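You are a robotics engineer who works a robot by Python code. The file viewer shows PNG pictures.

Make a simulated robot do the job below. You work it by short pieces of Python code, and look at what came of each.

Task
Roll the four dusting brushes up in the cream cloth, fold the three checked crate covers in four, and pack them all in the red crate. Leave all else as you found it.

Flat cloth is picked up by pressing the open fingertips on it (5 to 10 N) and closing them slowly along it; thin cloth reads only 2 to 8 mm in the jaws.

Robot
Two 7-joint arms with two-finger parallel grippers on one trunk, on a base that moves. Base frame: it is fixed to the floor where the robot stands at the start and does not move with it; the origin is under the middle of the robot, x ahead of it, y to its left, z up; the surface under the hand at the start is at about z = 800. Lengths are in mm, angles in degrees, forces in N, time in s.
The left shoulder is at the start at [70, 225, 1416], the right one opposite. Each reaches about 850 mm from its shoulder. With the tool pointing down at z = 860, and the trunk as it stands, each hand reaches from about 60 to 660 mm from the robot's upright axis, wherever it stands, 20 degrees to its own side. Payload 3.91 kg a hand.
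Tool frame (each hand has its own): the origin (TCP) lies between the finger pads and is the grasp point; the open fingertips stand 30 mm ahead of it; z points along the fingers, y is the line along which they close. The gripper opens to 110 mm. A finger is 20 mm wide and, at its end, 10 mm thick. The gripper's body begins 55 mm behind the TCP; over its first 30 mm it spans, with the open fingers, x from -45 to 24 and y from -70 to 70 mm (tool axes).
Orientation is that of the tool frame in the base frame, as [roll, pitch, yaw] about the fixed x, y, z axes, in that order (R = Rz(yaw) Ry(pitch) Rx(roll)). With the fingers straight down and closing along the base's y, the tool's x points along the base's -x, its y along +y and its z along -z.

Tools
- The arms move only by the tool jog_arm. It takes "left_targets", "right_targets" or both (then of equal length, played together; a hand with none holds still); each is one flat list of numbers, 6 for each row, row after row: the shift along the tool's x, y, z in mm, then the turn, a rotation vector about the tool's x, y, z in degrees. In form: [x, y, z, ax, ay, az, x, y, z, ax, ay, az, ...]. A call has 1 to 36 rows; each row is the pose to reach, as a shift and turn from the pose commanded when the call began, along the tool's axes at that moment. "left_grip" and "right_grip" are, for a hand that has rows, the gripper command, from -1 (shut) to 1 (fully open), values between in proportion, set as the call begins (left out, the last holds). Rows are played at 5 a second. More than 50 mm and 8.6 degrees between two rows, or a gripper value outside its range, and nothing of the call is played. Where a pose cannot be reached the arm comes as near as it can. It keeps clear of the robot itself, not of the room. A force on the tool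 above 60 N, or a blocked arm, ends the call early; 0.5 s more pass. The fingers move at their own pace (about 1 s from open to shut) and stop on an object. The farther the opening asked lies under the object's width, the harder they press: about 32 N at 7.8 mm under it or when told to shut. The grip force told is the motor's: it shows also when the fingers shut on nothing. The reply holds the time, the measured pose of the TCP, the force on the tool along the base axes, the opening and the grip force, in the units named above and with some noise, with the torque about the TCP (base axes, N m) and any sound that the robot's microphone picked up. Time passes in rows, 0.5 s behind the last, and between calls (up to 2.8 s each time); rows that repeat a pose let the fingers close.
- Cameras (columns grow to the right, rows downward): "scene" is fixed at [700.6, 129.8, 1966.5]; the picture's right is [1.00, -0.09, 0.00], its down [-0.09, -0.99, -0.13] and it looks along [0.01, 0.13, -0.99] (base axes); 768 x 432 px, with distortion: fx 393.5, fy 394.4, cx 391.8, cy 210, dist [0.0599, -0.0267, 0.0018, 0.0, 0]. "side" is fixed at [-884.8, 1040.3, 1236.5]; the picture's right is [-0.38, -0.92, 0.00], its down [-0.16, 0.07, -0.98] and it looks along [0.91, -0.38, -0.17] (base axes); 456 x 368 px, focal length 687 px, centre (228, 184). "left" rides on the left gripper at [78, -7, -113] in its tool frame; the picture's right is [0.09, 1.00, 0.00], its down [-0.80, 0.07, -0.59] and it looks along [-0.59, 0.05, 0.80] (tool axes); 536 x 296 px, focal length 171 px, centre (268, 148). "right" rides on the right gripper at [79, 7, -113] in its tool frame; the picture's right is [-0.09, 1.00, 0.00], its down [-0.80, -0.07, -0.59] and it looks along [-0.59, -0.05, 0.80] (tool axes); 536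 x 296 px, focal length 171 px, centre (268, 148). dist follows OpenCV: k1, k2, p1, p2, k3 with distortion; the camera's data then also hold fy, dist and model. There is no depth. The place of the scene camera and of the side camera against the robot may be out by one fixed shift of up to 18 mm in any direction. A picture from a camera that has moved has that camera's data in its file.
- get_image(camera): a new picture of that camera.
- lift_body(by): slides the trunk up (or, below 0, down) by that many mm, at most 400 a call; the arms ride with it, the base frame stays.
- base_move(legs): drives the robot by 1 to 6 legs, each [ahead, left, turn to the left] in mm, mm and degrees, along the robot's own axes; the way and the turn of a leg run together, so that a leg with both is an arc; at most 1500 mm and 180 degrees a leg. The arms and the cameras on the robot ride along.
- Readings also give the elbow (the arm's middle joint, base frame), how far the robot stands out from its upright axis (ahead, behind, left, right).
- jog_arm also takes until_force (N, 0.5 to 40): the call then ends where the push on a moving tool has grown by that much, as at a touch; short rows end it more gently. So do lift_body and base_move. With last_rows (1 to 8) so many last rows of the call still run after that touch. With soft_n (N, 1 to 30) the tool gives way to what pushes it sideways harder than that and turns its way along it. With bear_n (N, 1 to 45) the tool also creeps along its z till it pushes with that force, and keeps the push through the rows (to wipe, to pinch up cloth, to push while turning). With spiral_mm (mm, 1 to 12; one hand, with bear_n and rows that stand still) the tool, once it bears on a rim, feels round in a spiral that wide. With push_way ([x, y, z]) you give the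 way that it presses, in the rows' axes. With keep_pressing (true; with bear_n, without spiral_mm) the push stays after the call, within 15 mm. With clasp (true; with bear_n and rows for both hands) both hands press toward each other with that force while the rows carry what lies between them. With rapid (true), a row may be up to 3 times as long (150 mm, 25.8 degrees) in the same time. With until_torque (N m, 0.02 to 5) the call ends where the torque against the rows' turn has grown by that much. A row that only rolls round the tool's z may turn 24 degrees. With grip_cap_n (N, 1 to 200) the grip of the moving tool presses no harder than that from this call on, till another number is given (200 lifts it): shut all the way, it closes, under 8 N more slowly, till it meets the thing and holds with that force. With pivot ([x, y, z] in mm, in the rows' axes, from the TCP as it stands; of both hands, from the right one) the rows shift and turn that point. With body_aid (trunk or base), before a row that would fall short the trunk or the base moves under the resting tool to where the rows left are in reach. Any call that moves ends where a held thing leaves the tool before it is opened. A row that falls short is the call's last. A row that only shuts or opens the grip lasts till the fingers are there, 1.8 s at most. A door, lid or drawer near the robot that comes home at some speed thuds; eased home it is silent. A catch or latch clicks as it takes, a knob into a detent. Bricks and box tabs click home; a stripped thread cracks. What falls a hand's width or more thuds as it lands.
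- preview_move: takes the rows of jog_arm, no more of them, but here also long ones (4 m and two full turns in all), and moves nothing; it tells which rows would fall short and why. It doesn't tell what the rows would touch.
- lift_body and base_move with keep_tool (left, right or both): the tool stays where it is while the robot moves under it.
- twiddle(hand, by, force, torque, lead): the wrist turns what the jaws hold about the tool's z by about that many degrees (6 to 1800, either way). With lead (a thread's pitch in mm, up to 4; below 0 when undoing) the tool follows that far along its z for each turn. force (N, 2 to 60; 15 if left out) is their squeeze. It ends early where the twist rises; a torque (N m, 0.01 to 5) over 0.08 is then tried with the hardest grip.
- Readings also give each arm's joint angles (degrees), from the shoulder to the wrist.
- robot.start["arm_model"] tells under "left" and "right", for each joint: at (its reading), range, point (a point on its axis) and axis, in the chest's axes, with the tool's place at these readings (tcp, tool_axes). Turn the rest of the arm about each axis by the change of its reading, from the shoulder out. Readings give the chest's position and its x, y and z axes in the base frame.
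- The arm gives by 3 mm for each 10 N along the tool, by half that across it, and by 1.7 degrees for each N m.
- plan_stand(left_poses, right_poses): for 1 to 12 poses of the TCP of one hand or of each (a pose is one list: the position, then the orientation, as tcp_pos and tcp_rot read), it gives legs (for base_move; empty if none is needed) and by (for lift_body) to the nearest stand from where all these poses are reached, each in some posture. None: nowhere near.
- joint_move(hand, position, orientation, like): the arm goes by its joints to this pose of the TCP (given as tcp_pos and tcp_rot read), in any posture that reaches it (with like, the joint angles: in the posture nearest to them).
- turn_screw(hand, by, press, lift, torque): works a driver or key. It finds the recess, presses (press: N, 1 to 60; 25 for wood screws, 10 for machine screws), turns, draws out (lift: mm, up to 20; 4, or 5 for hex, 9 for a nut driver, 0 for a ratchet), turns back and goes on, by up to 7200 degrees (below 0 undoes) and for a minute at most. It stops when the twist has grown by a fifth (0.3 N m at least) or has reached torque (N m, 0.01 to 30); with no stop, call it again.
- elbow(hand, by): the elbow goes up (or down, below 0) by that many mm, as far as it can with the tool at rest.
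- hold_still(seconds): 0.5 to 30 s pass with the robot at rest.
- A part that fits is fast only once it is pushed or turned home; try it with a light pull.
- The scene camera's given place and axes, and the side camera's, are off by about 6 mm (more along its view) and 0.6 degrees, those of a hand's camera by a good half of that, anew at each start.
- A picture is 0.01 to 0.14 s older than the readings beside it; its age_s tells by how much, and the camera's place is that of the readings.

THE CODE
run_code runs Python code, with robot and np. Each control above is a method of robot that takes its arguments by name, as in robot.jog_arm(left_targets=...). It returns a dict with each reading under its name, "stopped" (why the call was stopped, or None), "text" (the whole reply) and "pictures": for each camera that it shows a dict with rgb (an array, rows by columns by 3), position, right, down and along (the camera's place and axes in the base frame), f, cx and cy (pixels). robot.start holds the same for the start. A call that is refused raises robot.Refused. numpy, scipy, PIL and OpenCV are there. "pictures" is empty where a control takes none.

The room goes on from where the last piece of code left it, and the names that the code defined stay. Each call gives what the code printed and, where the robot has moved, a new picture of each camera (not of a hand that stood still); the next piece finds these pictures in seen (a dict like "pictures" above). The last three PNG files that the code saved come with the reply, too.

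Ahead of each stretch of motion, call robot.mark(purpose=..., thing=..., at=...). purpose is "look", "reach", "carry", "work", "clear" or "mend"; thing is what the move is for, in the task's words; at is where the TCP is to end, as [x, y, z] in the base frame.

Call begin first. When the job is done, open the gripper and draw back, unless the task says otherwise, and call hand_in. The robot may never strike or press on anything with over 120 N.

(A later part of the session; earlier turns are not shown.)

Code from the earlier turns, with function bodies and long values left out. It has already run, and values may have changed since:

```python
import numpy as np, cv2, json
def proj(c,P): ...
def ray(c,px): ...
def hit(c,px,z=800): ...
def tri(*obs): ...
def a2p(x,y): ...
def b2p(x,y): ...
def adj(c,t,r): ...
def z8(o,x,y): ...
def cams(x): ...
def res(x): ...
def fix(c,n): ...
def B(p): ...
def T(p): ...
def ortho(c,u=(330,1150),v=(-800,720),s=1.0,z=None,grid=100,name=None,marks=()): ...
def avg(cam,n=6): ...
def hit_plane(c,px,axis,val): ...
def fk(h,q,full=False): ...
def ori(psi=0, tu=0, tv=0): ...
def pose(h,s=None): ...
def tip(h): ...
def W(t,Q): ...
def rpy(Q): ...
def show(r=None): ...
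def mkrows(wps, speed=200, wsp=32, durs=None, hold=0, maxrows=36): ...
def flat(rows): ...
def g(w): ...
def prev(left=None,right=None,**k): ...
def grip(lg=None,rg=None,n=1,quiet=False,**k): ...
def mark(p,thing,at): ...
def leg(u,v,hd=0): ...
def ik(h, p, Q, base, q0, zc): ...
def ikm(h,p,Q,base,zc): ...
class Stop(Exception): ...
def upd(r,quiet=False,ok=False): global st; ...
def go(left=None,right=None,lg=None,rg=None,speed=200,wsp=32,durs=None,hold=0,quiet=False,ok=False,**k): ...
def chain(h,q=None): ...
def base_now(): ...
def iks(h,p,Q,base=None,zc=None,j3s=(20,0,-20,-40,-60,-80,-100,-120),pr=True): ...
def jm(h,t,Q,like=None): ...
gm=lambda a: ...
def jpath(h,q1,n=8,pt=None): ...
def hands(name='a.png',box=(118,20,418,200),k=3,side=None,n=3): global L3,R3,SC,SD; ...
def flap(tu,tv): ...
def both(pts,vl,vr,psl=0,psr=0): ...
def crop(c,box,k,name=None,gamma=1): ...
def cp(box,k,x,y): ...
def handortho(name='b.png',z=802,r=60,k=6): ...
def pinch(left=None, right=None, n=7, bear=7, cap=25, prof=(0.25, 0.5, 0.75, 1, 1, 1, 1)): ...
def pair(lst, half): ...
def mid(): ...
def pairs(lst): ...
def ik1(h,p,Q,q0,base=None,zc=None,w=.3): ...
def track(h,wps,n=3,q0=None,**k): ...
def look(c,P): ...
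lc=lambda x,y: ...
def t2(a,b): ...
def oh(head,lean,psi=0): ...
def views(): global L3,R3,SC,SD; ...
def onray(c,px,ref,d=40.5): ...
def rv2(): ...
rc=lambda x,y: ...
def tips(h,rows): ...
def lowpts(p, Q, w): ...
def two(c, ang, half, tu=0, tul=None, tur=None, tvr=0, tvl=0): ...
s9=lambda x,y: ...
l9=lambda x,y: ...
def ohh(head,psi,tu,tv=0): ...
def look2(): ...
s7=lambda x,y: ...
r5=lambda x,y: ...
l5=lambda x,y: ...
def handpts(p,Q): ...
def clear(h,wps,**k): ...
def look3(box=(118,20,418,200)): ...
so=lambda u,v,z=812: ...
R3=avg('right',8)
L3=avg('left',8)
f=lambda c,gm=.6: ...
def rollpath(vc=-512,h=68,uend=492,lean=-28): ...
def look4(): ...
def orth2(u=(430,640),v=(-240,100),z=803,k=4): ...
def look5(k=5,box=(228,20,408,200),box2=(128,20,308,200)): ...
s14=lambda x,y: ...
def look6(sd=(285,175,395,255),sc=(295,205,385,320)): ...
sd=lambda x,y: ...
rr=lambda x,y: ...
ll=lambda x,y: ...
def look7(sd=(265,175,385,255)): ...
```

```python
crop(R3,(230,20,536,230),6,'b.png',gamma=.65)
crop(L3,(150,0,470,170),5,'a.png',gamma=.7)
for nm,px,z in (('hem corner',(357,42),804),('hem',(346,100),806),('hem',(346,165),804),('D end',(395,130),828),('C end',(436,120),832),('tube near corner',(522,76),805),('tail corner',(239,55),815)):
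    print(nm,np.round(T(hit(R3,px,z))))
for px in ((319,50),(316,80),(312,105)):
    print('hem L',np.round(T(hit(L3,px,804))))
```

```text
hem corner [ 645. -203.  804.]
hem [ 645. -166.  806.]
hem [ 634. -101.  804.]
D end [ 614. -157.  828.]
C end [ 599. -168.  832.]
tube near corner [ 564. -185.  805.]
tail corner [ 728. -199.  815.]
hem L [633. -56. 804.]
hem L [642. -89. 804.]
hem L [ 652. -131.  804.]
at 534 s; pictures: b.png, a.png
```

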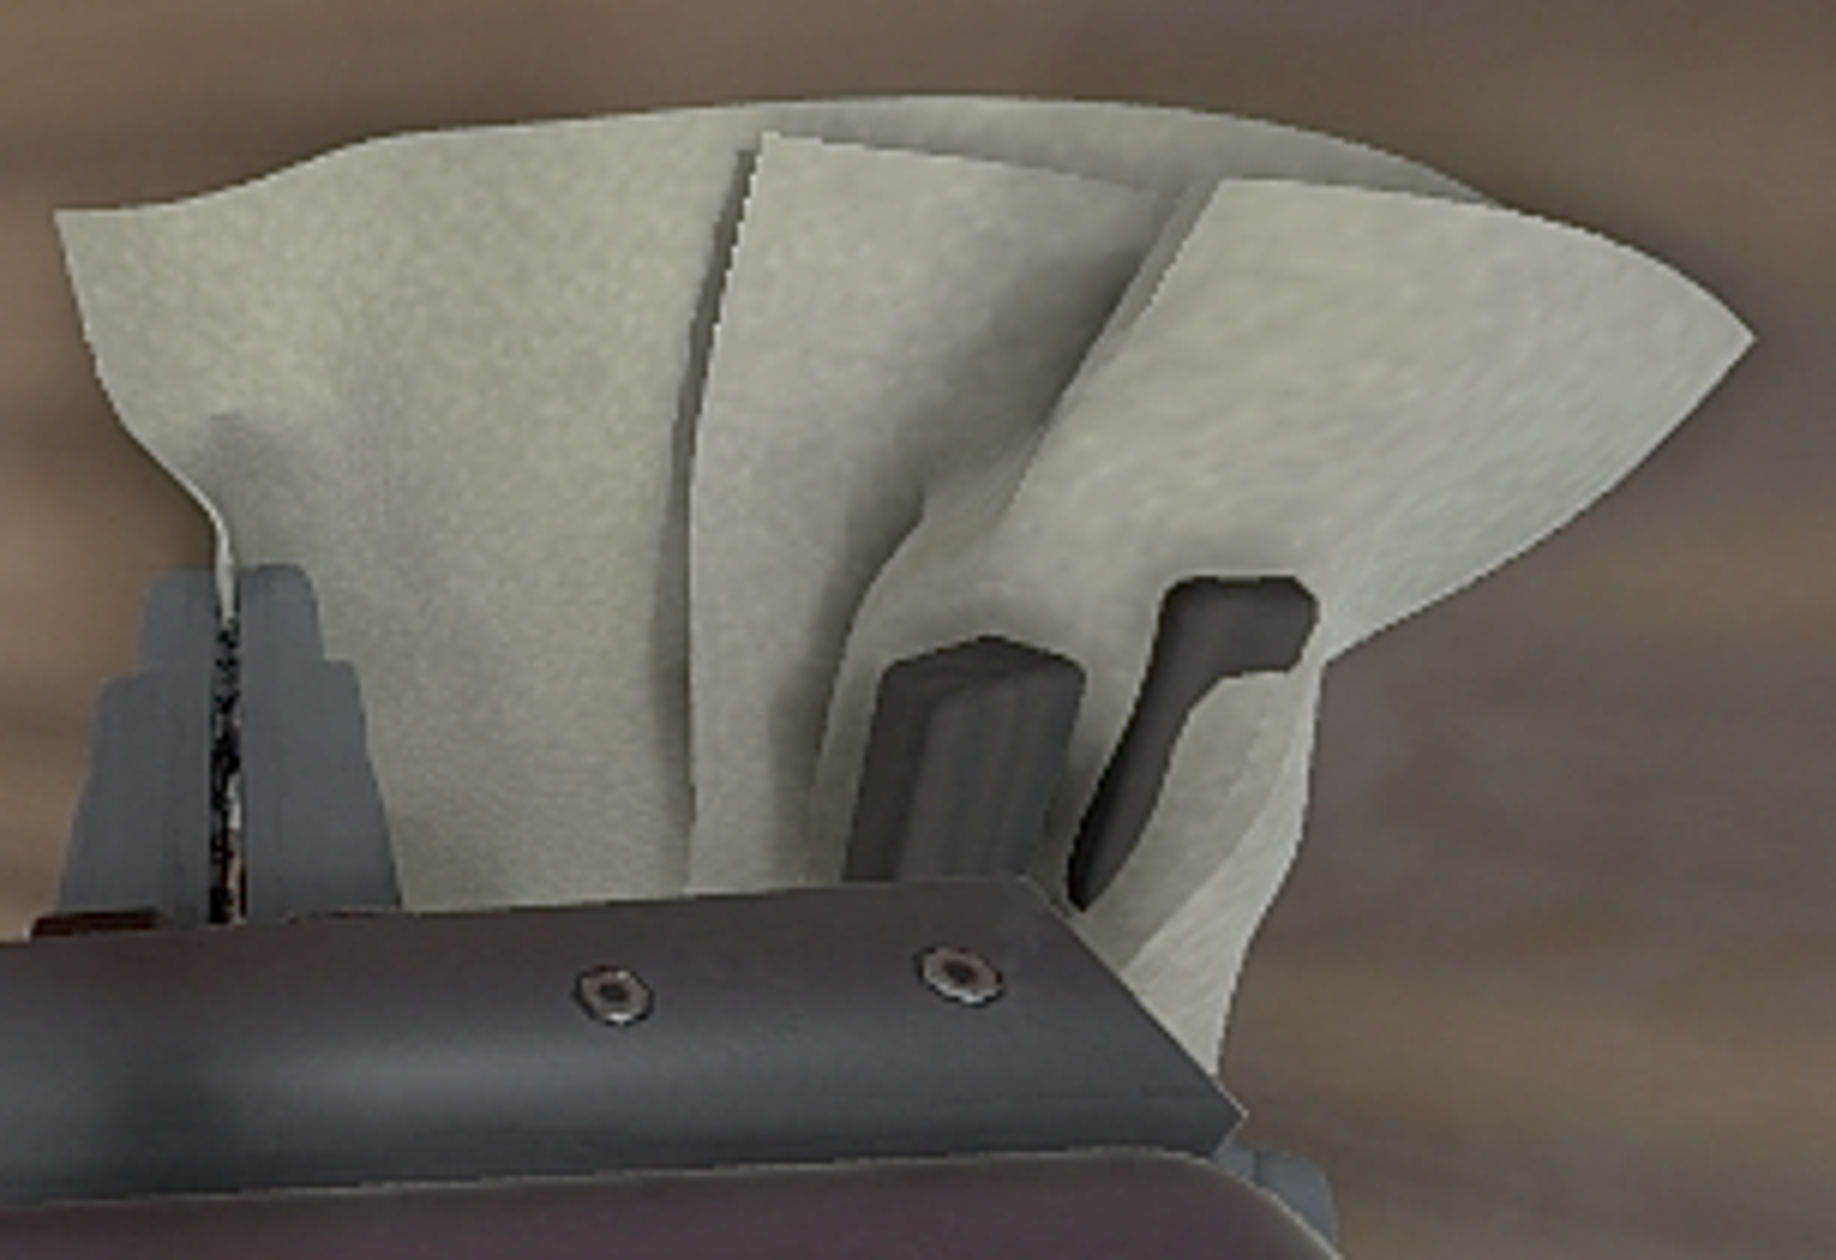

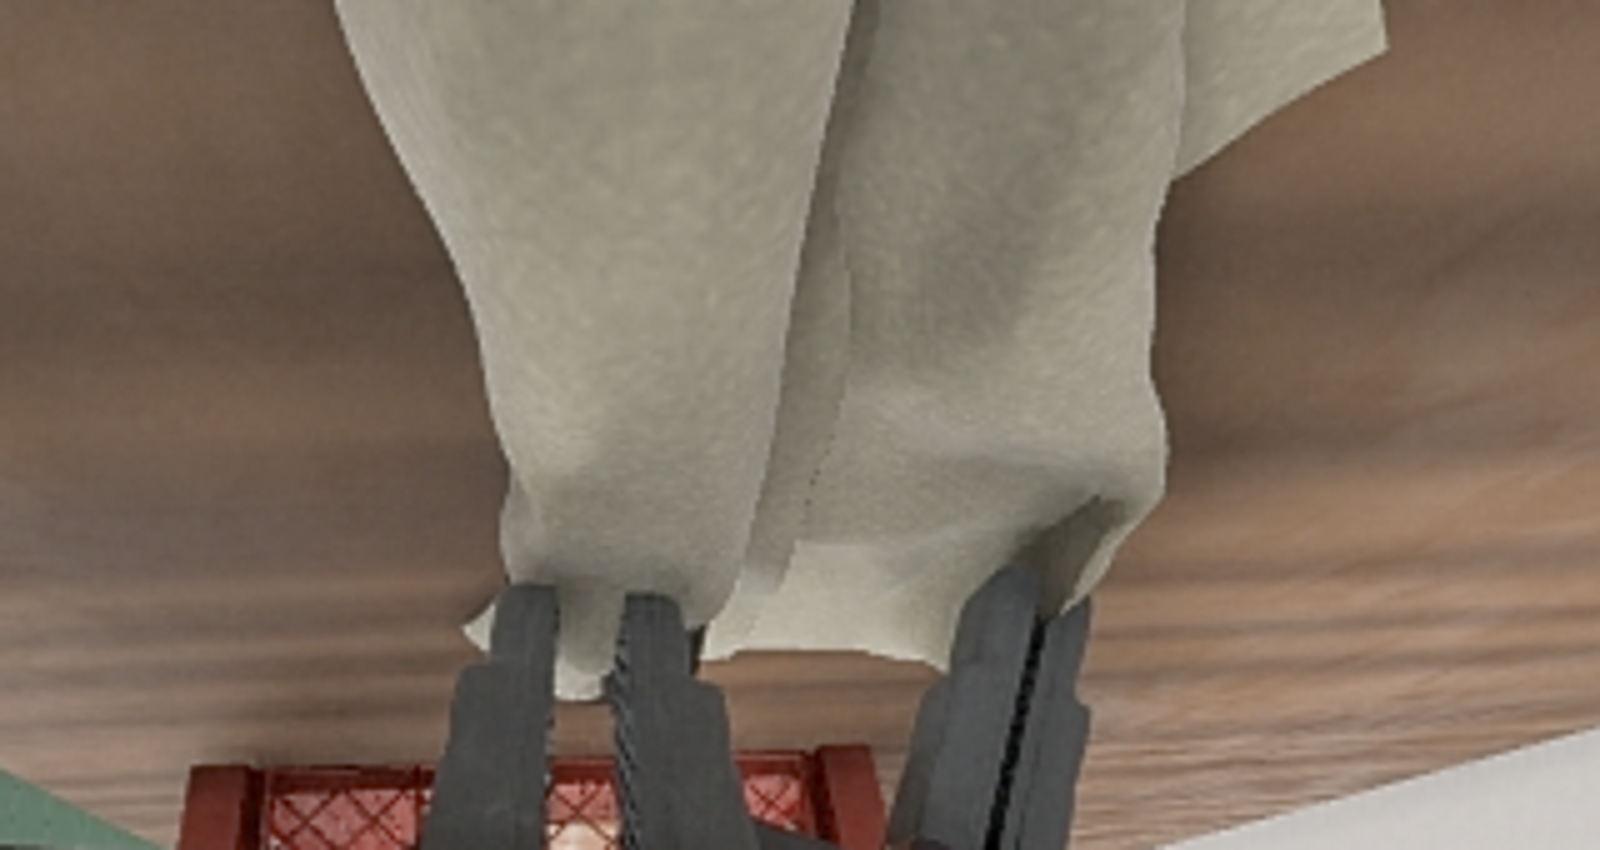

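```python
mark('mend','cream cloth (inner hem)',(630,-186,846))
R=[W((708,-140,817),ori(90,24,0)),W((700,-144,850),ori(90,20,0)),W((660,-170,868),ori(90,10,0)),W((632,-186,848),ori(90,4,0))]
L=[W((594,-100,850),ori(-90,6,-35)),W((596,-70,876),ori(-90,6,-26)),W((610,10,880),ori(-90,5,-8)),W((618,52,856),ori(-90,4,0))]
go(left=L,right=R,lg=34,rg=32,durs=[0.5,0.4,0.7,0.6])
look7()
handortho('a.png',z=804)
```

```text
left tip [618.7  52.4 856. ] z [   7    0 -100] x [  0 100   0] w 33.7 gf 0.1 F [ 1.1 -2.  -1.4] q [ 55  25 -80  69 -68 -29  34] elb [ 409.  258. 1232.]
right tip [ 631.2 -184.9  848. ] z [   7   -1 -100] x [   0 -100    1] w 31.7 gf 0.0 F [2.1 1.2 0.8] q [ 20   3 -16  69 -43 -80 -32] elb [ 293. -311. 1112.]
t 537.0 base [108.2 -77. ] -0.3 chest z 1387.9 stopped None
["left joints allow a turn about the tool's z of: [240.0, -290.0]", "right joints allow a turn about the tool's z of: [160.0, -240.0]", 'stops so far: 4']
at 537 s; pictures: scene, right, left, side, c.png, b.png, a.png
```

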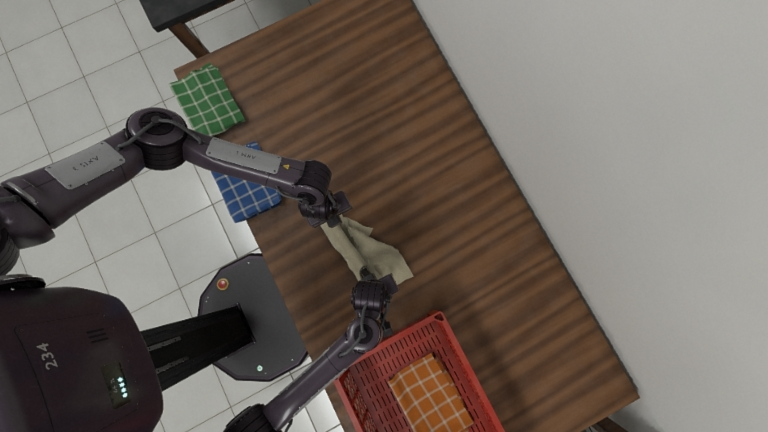

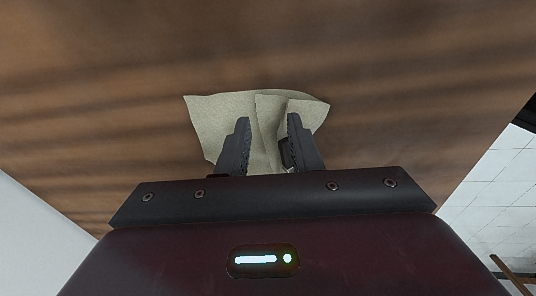

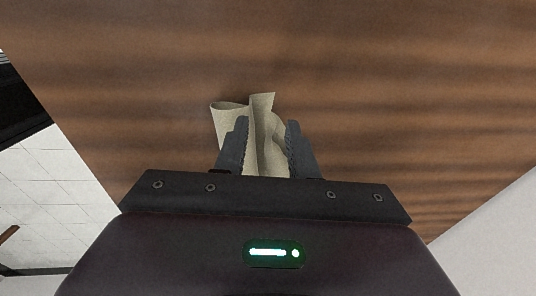

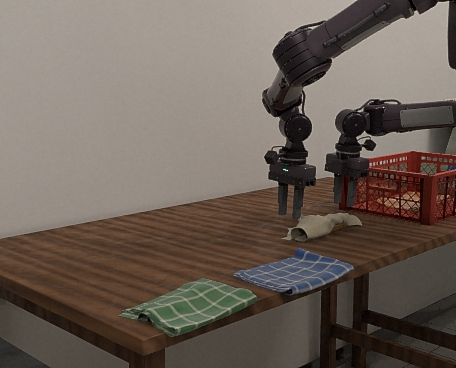

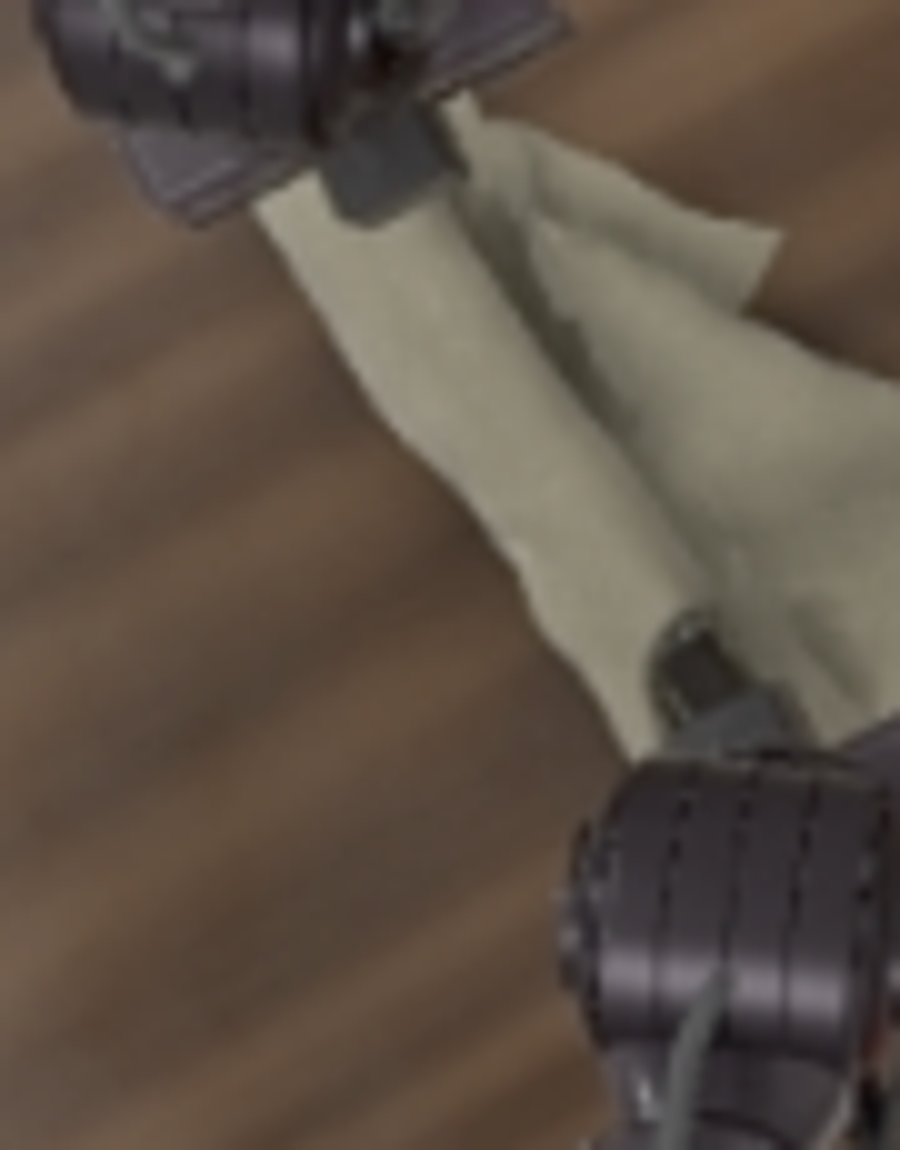

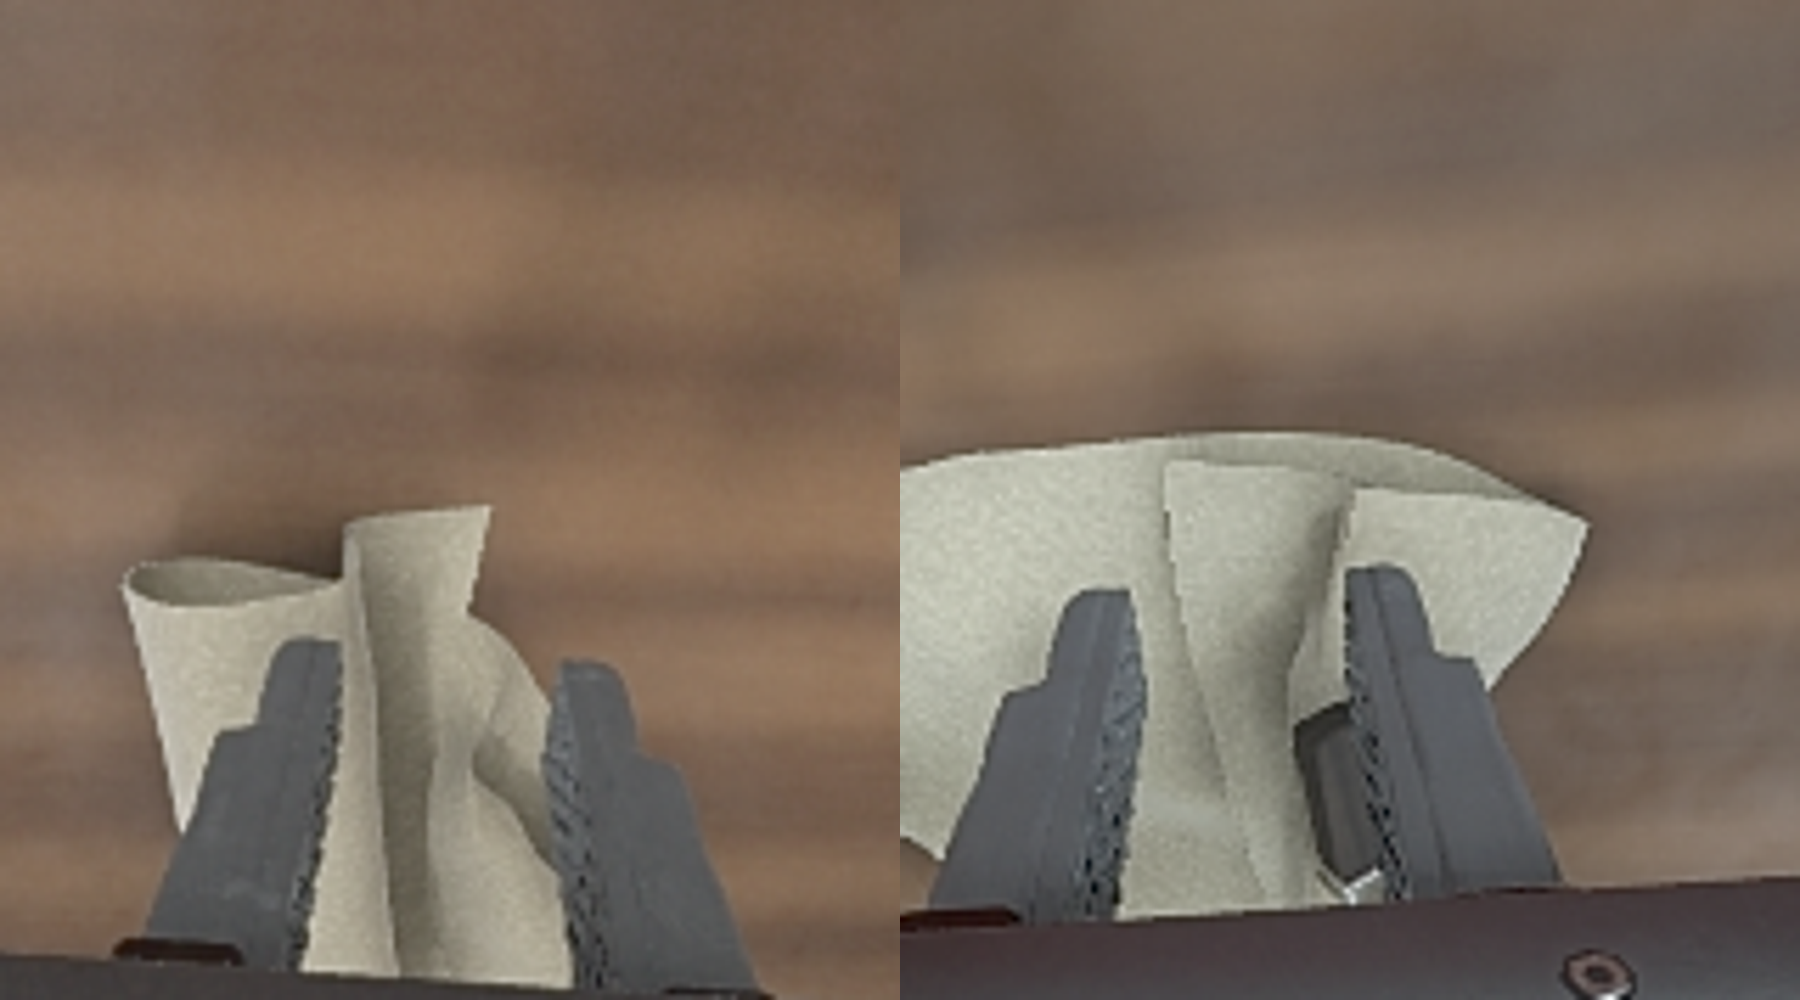

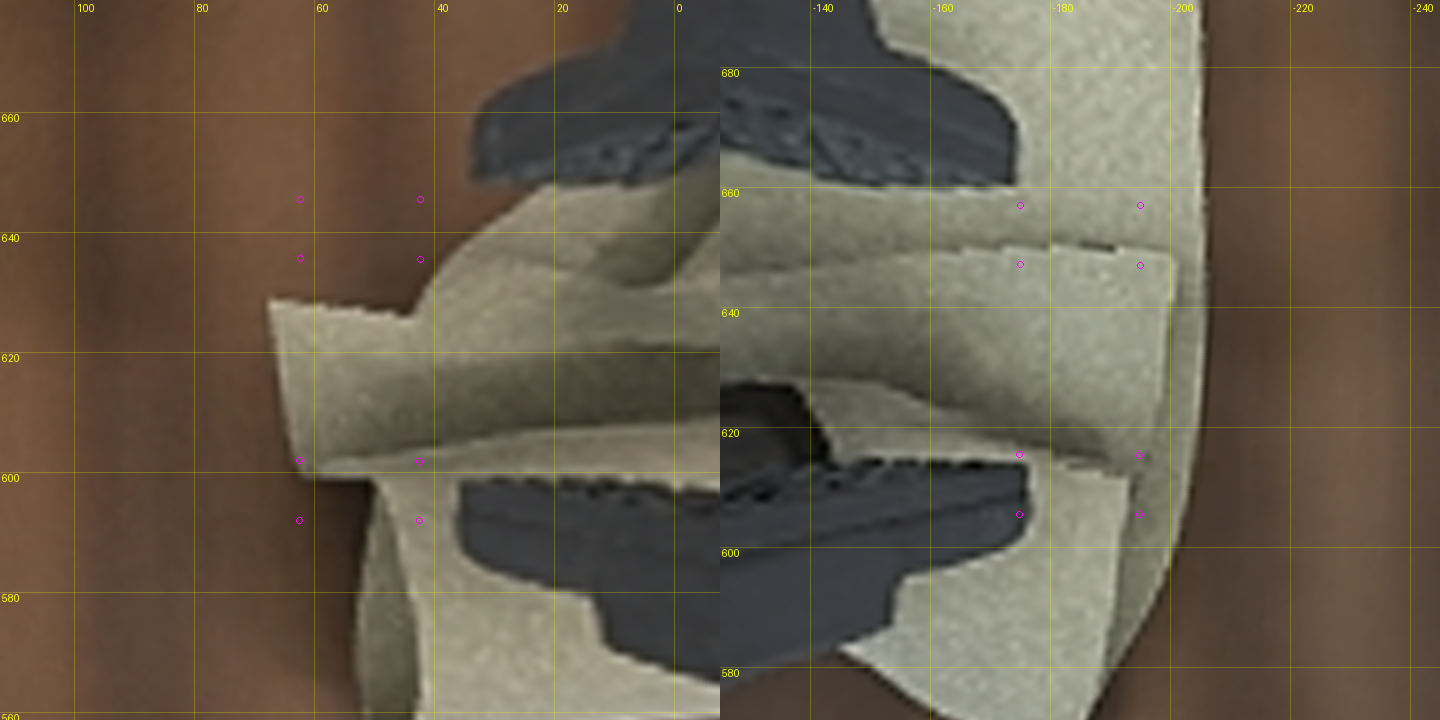

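```python
mark('mend','cream cloth (inner hem)',(638,-187,804))
go(left=[W((610,56,830),ori(-90,1,0)),W((608,57,800.8),ori(-90,0,0))],right=[W((637,-187,825),ori(90,1,0)),W((638,-187,803.6),ori(90,0,0))],lg=26,durs=[0.5,0.7],hold=2)
look7()
handortho('a.png',z=804)
```

```text
left tip [607.9  56.3 802.2] z [   0   -1 -100] x [  0 100  -1] w 25.5 gf 0.0 F [ 2.3 -1.8  5.1] q [ 52  20 -82  56 -63 -25  27] elb [ 406.  235. 1214.]
right tip [ 638.6 -188.   803.6] z [   0    0 -100] x [   0 -100    0] w 31.7 gf 0.1 F [0.7 1.4 1.6] q [ 26   2 -19  53 -39 -74 -36] elb [ 324. -307. 1127.]
t 538.8 base [108.1 -77. ] -0.3 chest z 1388.1 stopped None
["left joints allow a turn about the tool's z of: [240.0, -280.0]", "right joints allow a turn about the tool's z of: [110.0, -240.0]", 'stops so far: 4']
at 539 s; pictures: scene, right, left, side, c.png, b.png, a.png
```

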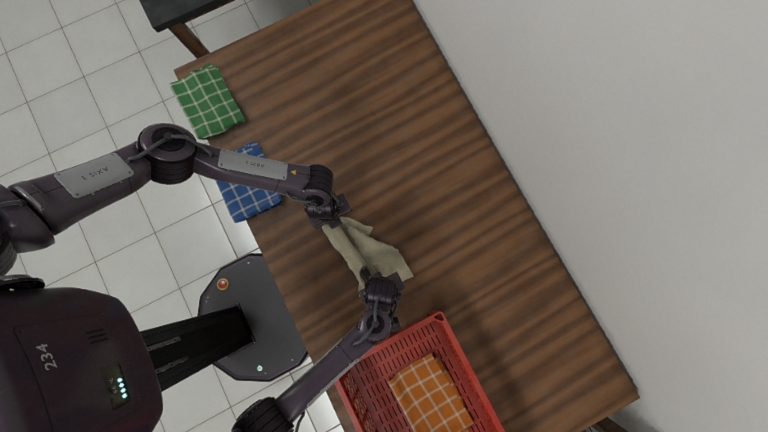

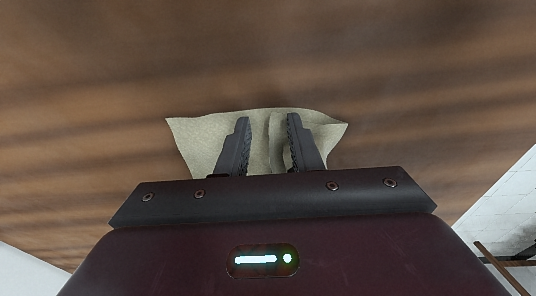

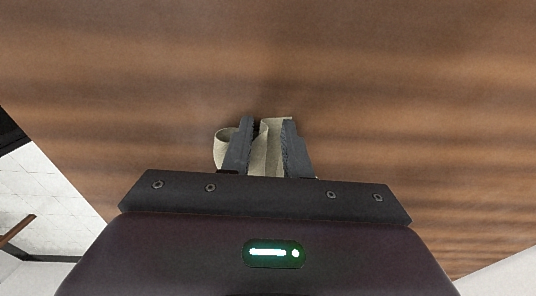

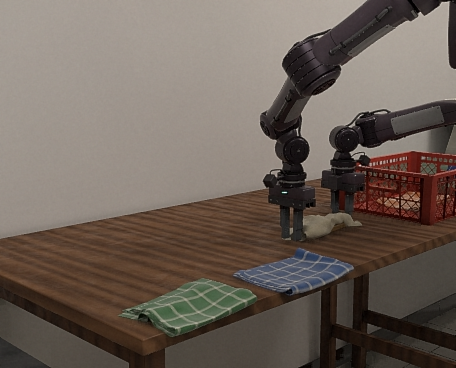

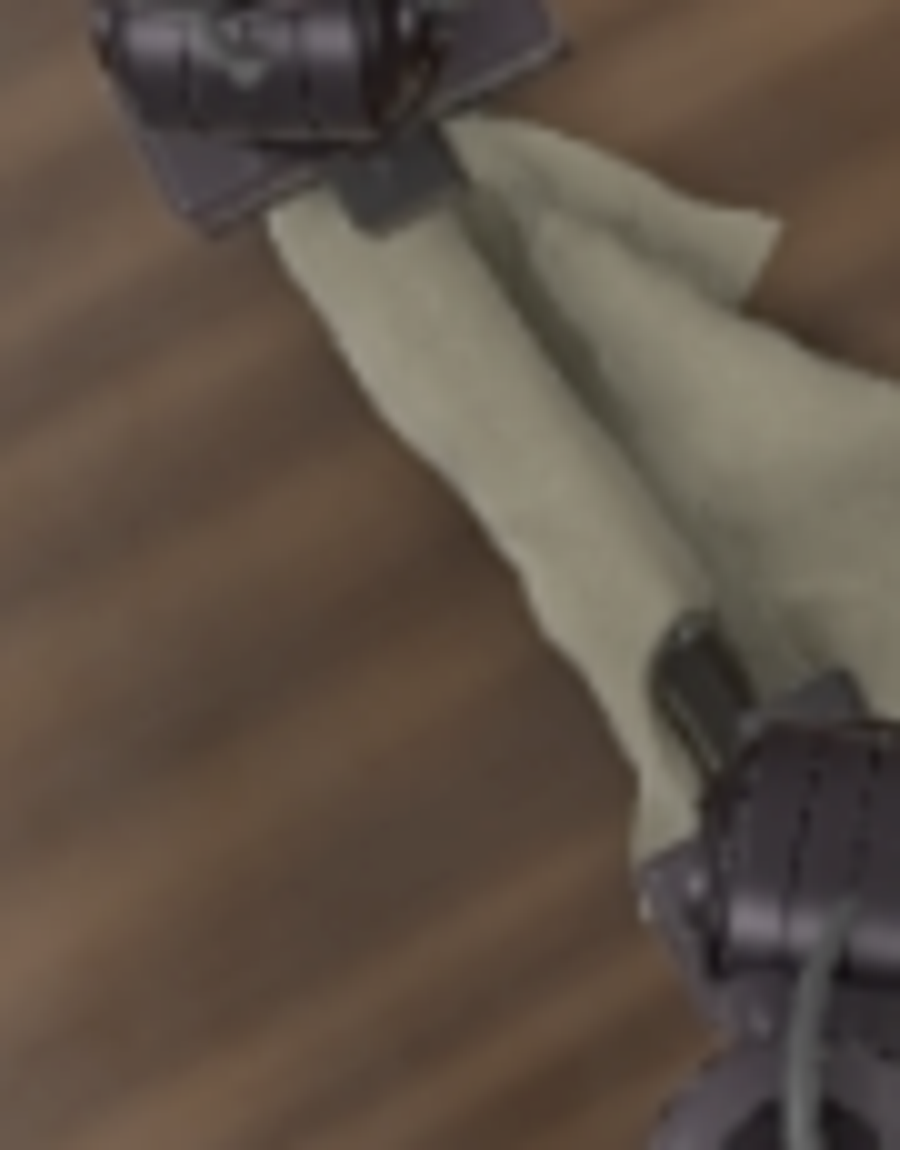

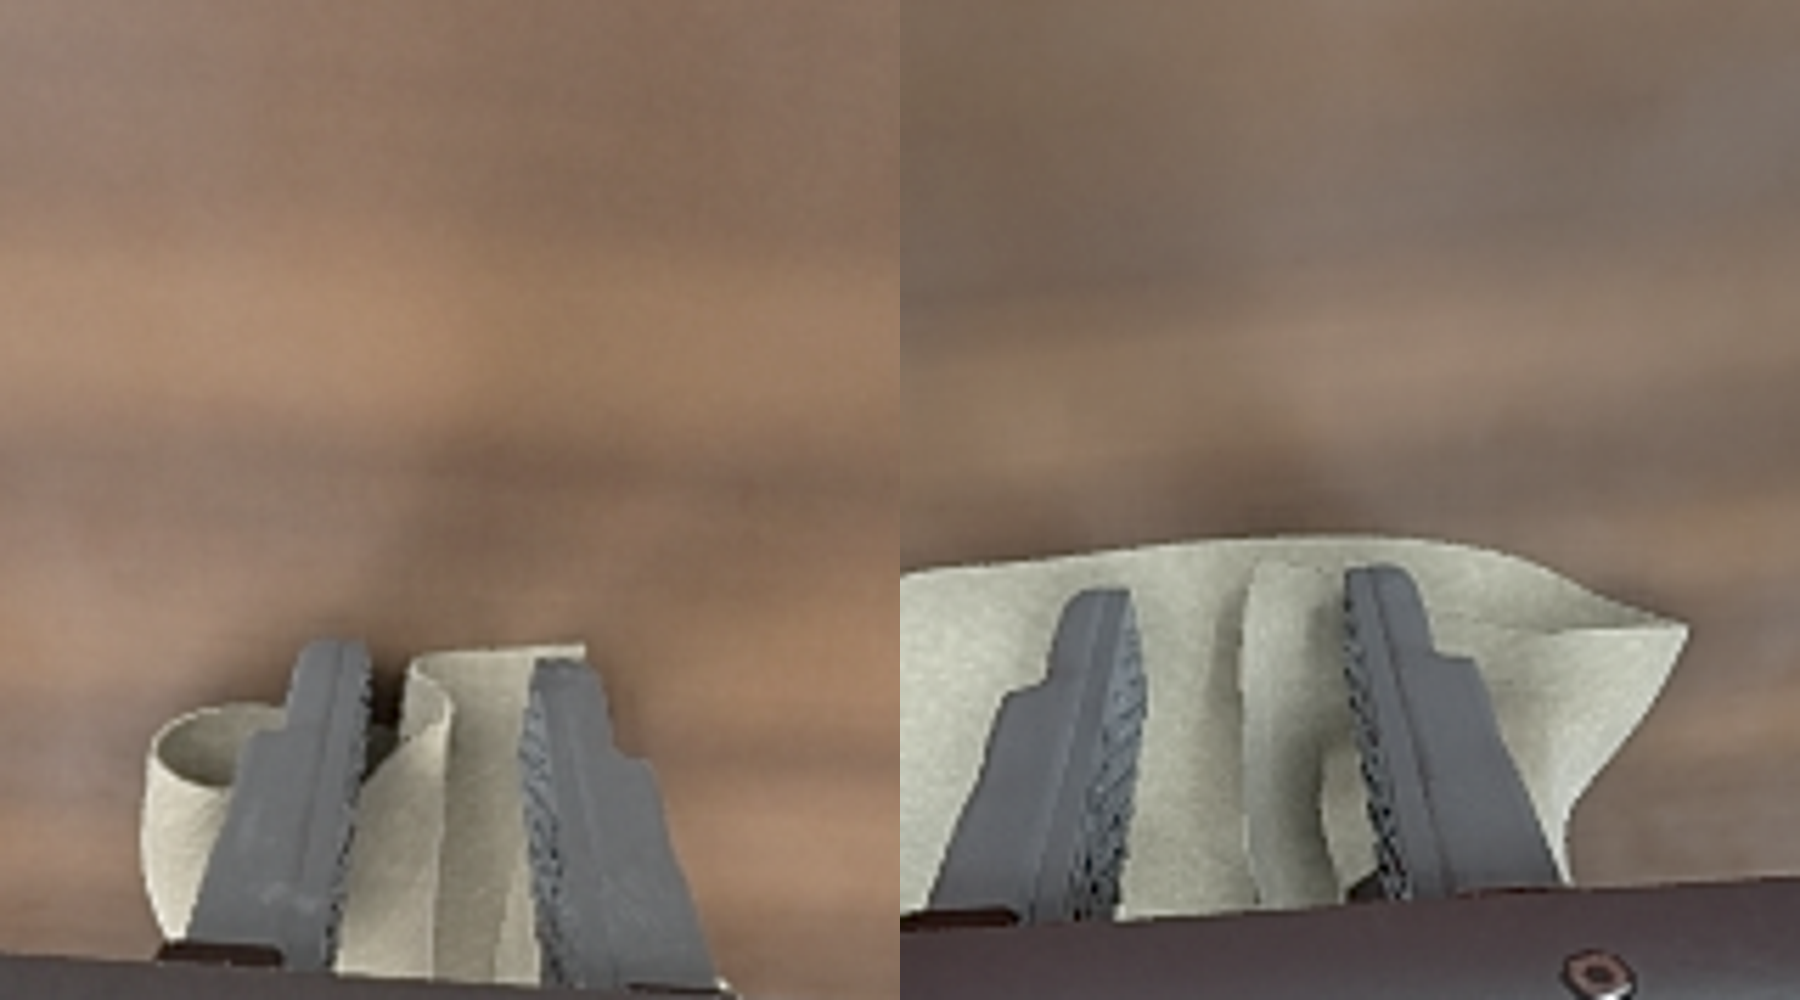

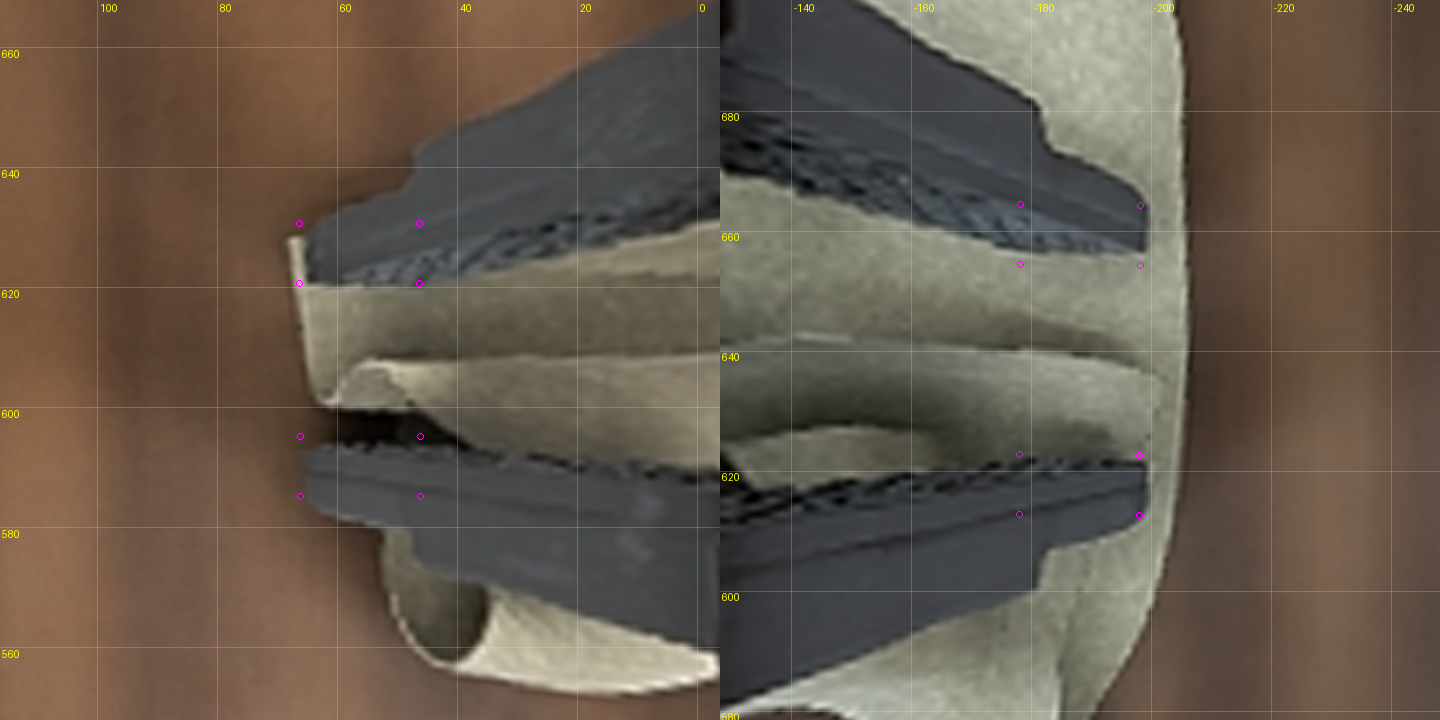

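```python
a={}
for h,s in (('left',(-7,0,0)),('right',(-11,0,2))):
    d=np.array(s,float)@pose(h)[1]
    a[h+'_targets']=[float(round(x,2)) for fq in (.3,.6,.9,1,1,1) for x in np.r_[d*fq,0,0,0]];a[h+'_grip']=-1.
upd(robot.jog_arm(**a,grip_cap_n=32))
mark('mend','cream cloth (open the inner turn)',(600,58,850))
go(left=[W((604,57,825),ori(-90,2,0)),W((598,57,852),ori(-90,5,0))],right=[W((629,-188,825),ori(90,3,0)),W((626,-188,846),ori(90,6,0))],durs=[0.5,0.6])
look7()
```

```text
left tip [602.2  56.2 802.5] z [   0   -1 -100] x [  0 100  -1] w 2.0 gf 31.8 F [ 6.6 -3.   4.8] q [ 52  22 -82  58 -64 -26  28] elb [ 404.  240. 1213.]
right tip [ 628.  -187.5  805.2] z [   0    0 -100] x [  -1 -100    0] w 1.5 gf 31.5 F [ 2.5  0.7 -0.4] q [ 24   3 -18  57 -40 -75 -35] elb [ 312. -310. 1121.]
t 540.6 base [108.2 -77. ] -0.3 chest z 1388.0 stopped None
["left joints allow a turn about the tool's z of: [240.0, -280.0]", "right joints allow a turn about the tool's z of: [120.0, -240.0]", 'stops so far: 4']
left tip [595.9  56.9 850. ] z [   8    0 -100] x [  0 100   0] w 2.0 gf 31.9 F [ 1.3 -2.7 -0.9] q [ 52  29 -80  75 -67 -32  36] elb [ 394.  276. 1226.]
right tip [ 625.4 -187.9  846.6] z [ 10   0 -99] x [   0 -100    0] w 1.5 gf 32.1 F [ 1.9  1.  -1. ] q [ 18   4 -17  72 -43 -79 -32] elb [ 283. -320. 1108.]
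t 543.2 base [108.2 -77. ] -0.3 chest z 1387.9 stopped None
["left joints allow a turn about the tool's z of: [240.0, -300.0]", "right joints allow a turn about the tool's z of: [160.0, -240.0]", 'stops so far: 4']
at 543 s; pictures: scene, right, left, side, a.png, c.png, b.png
```

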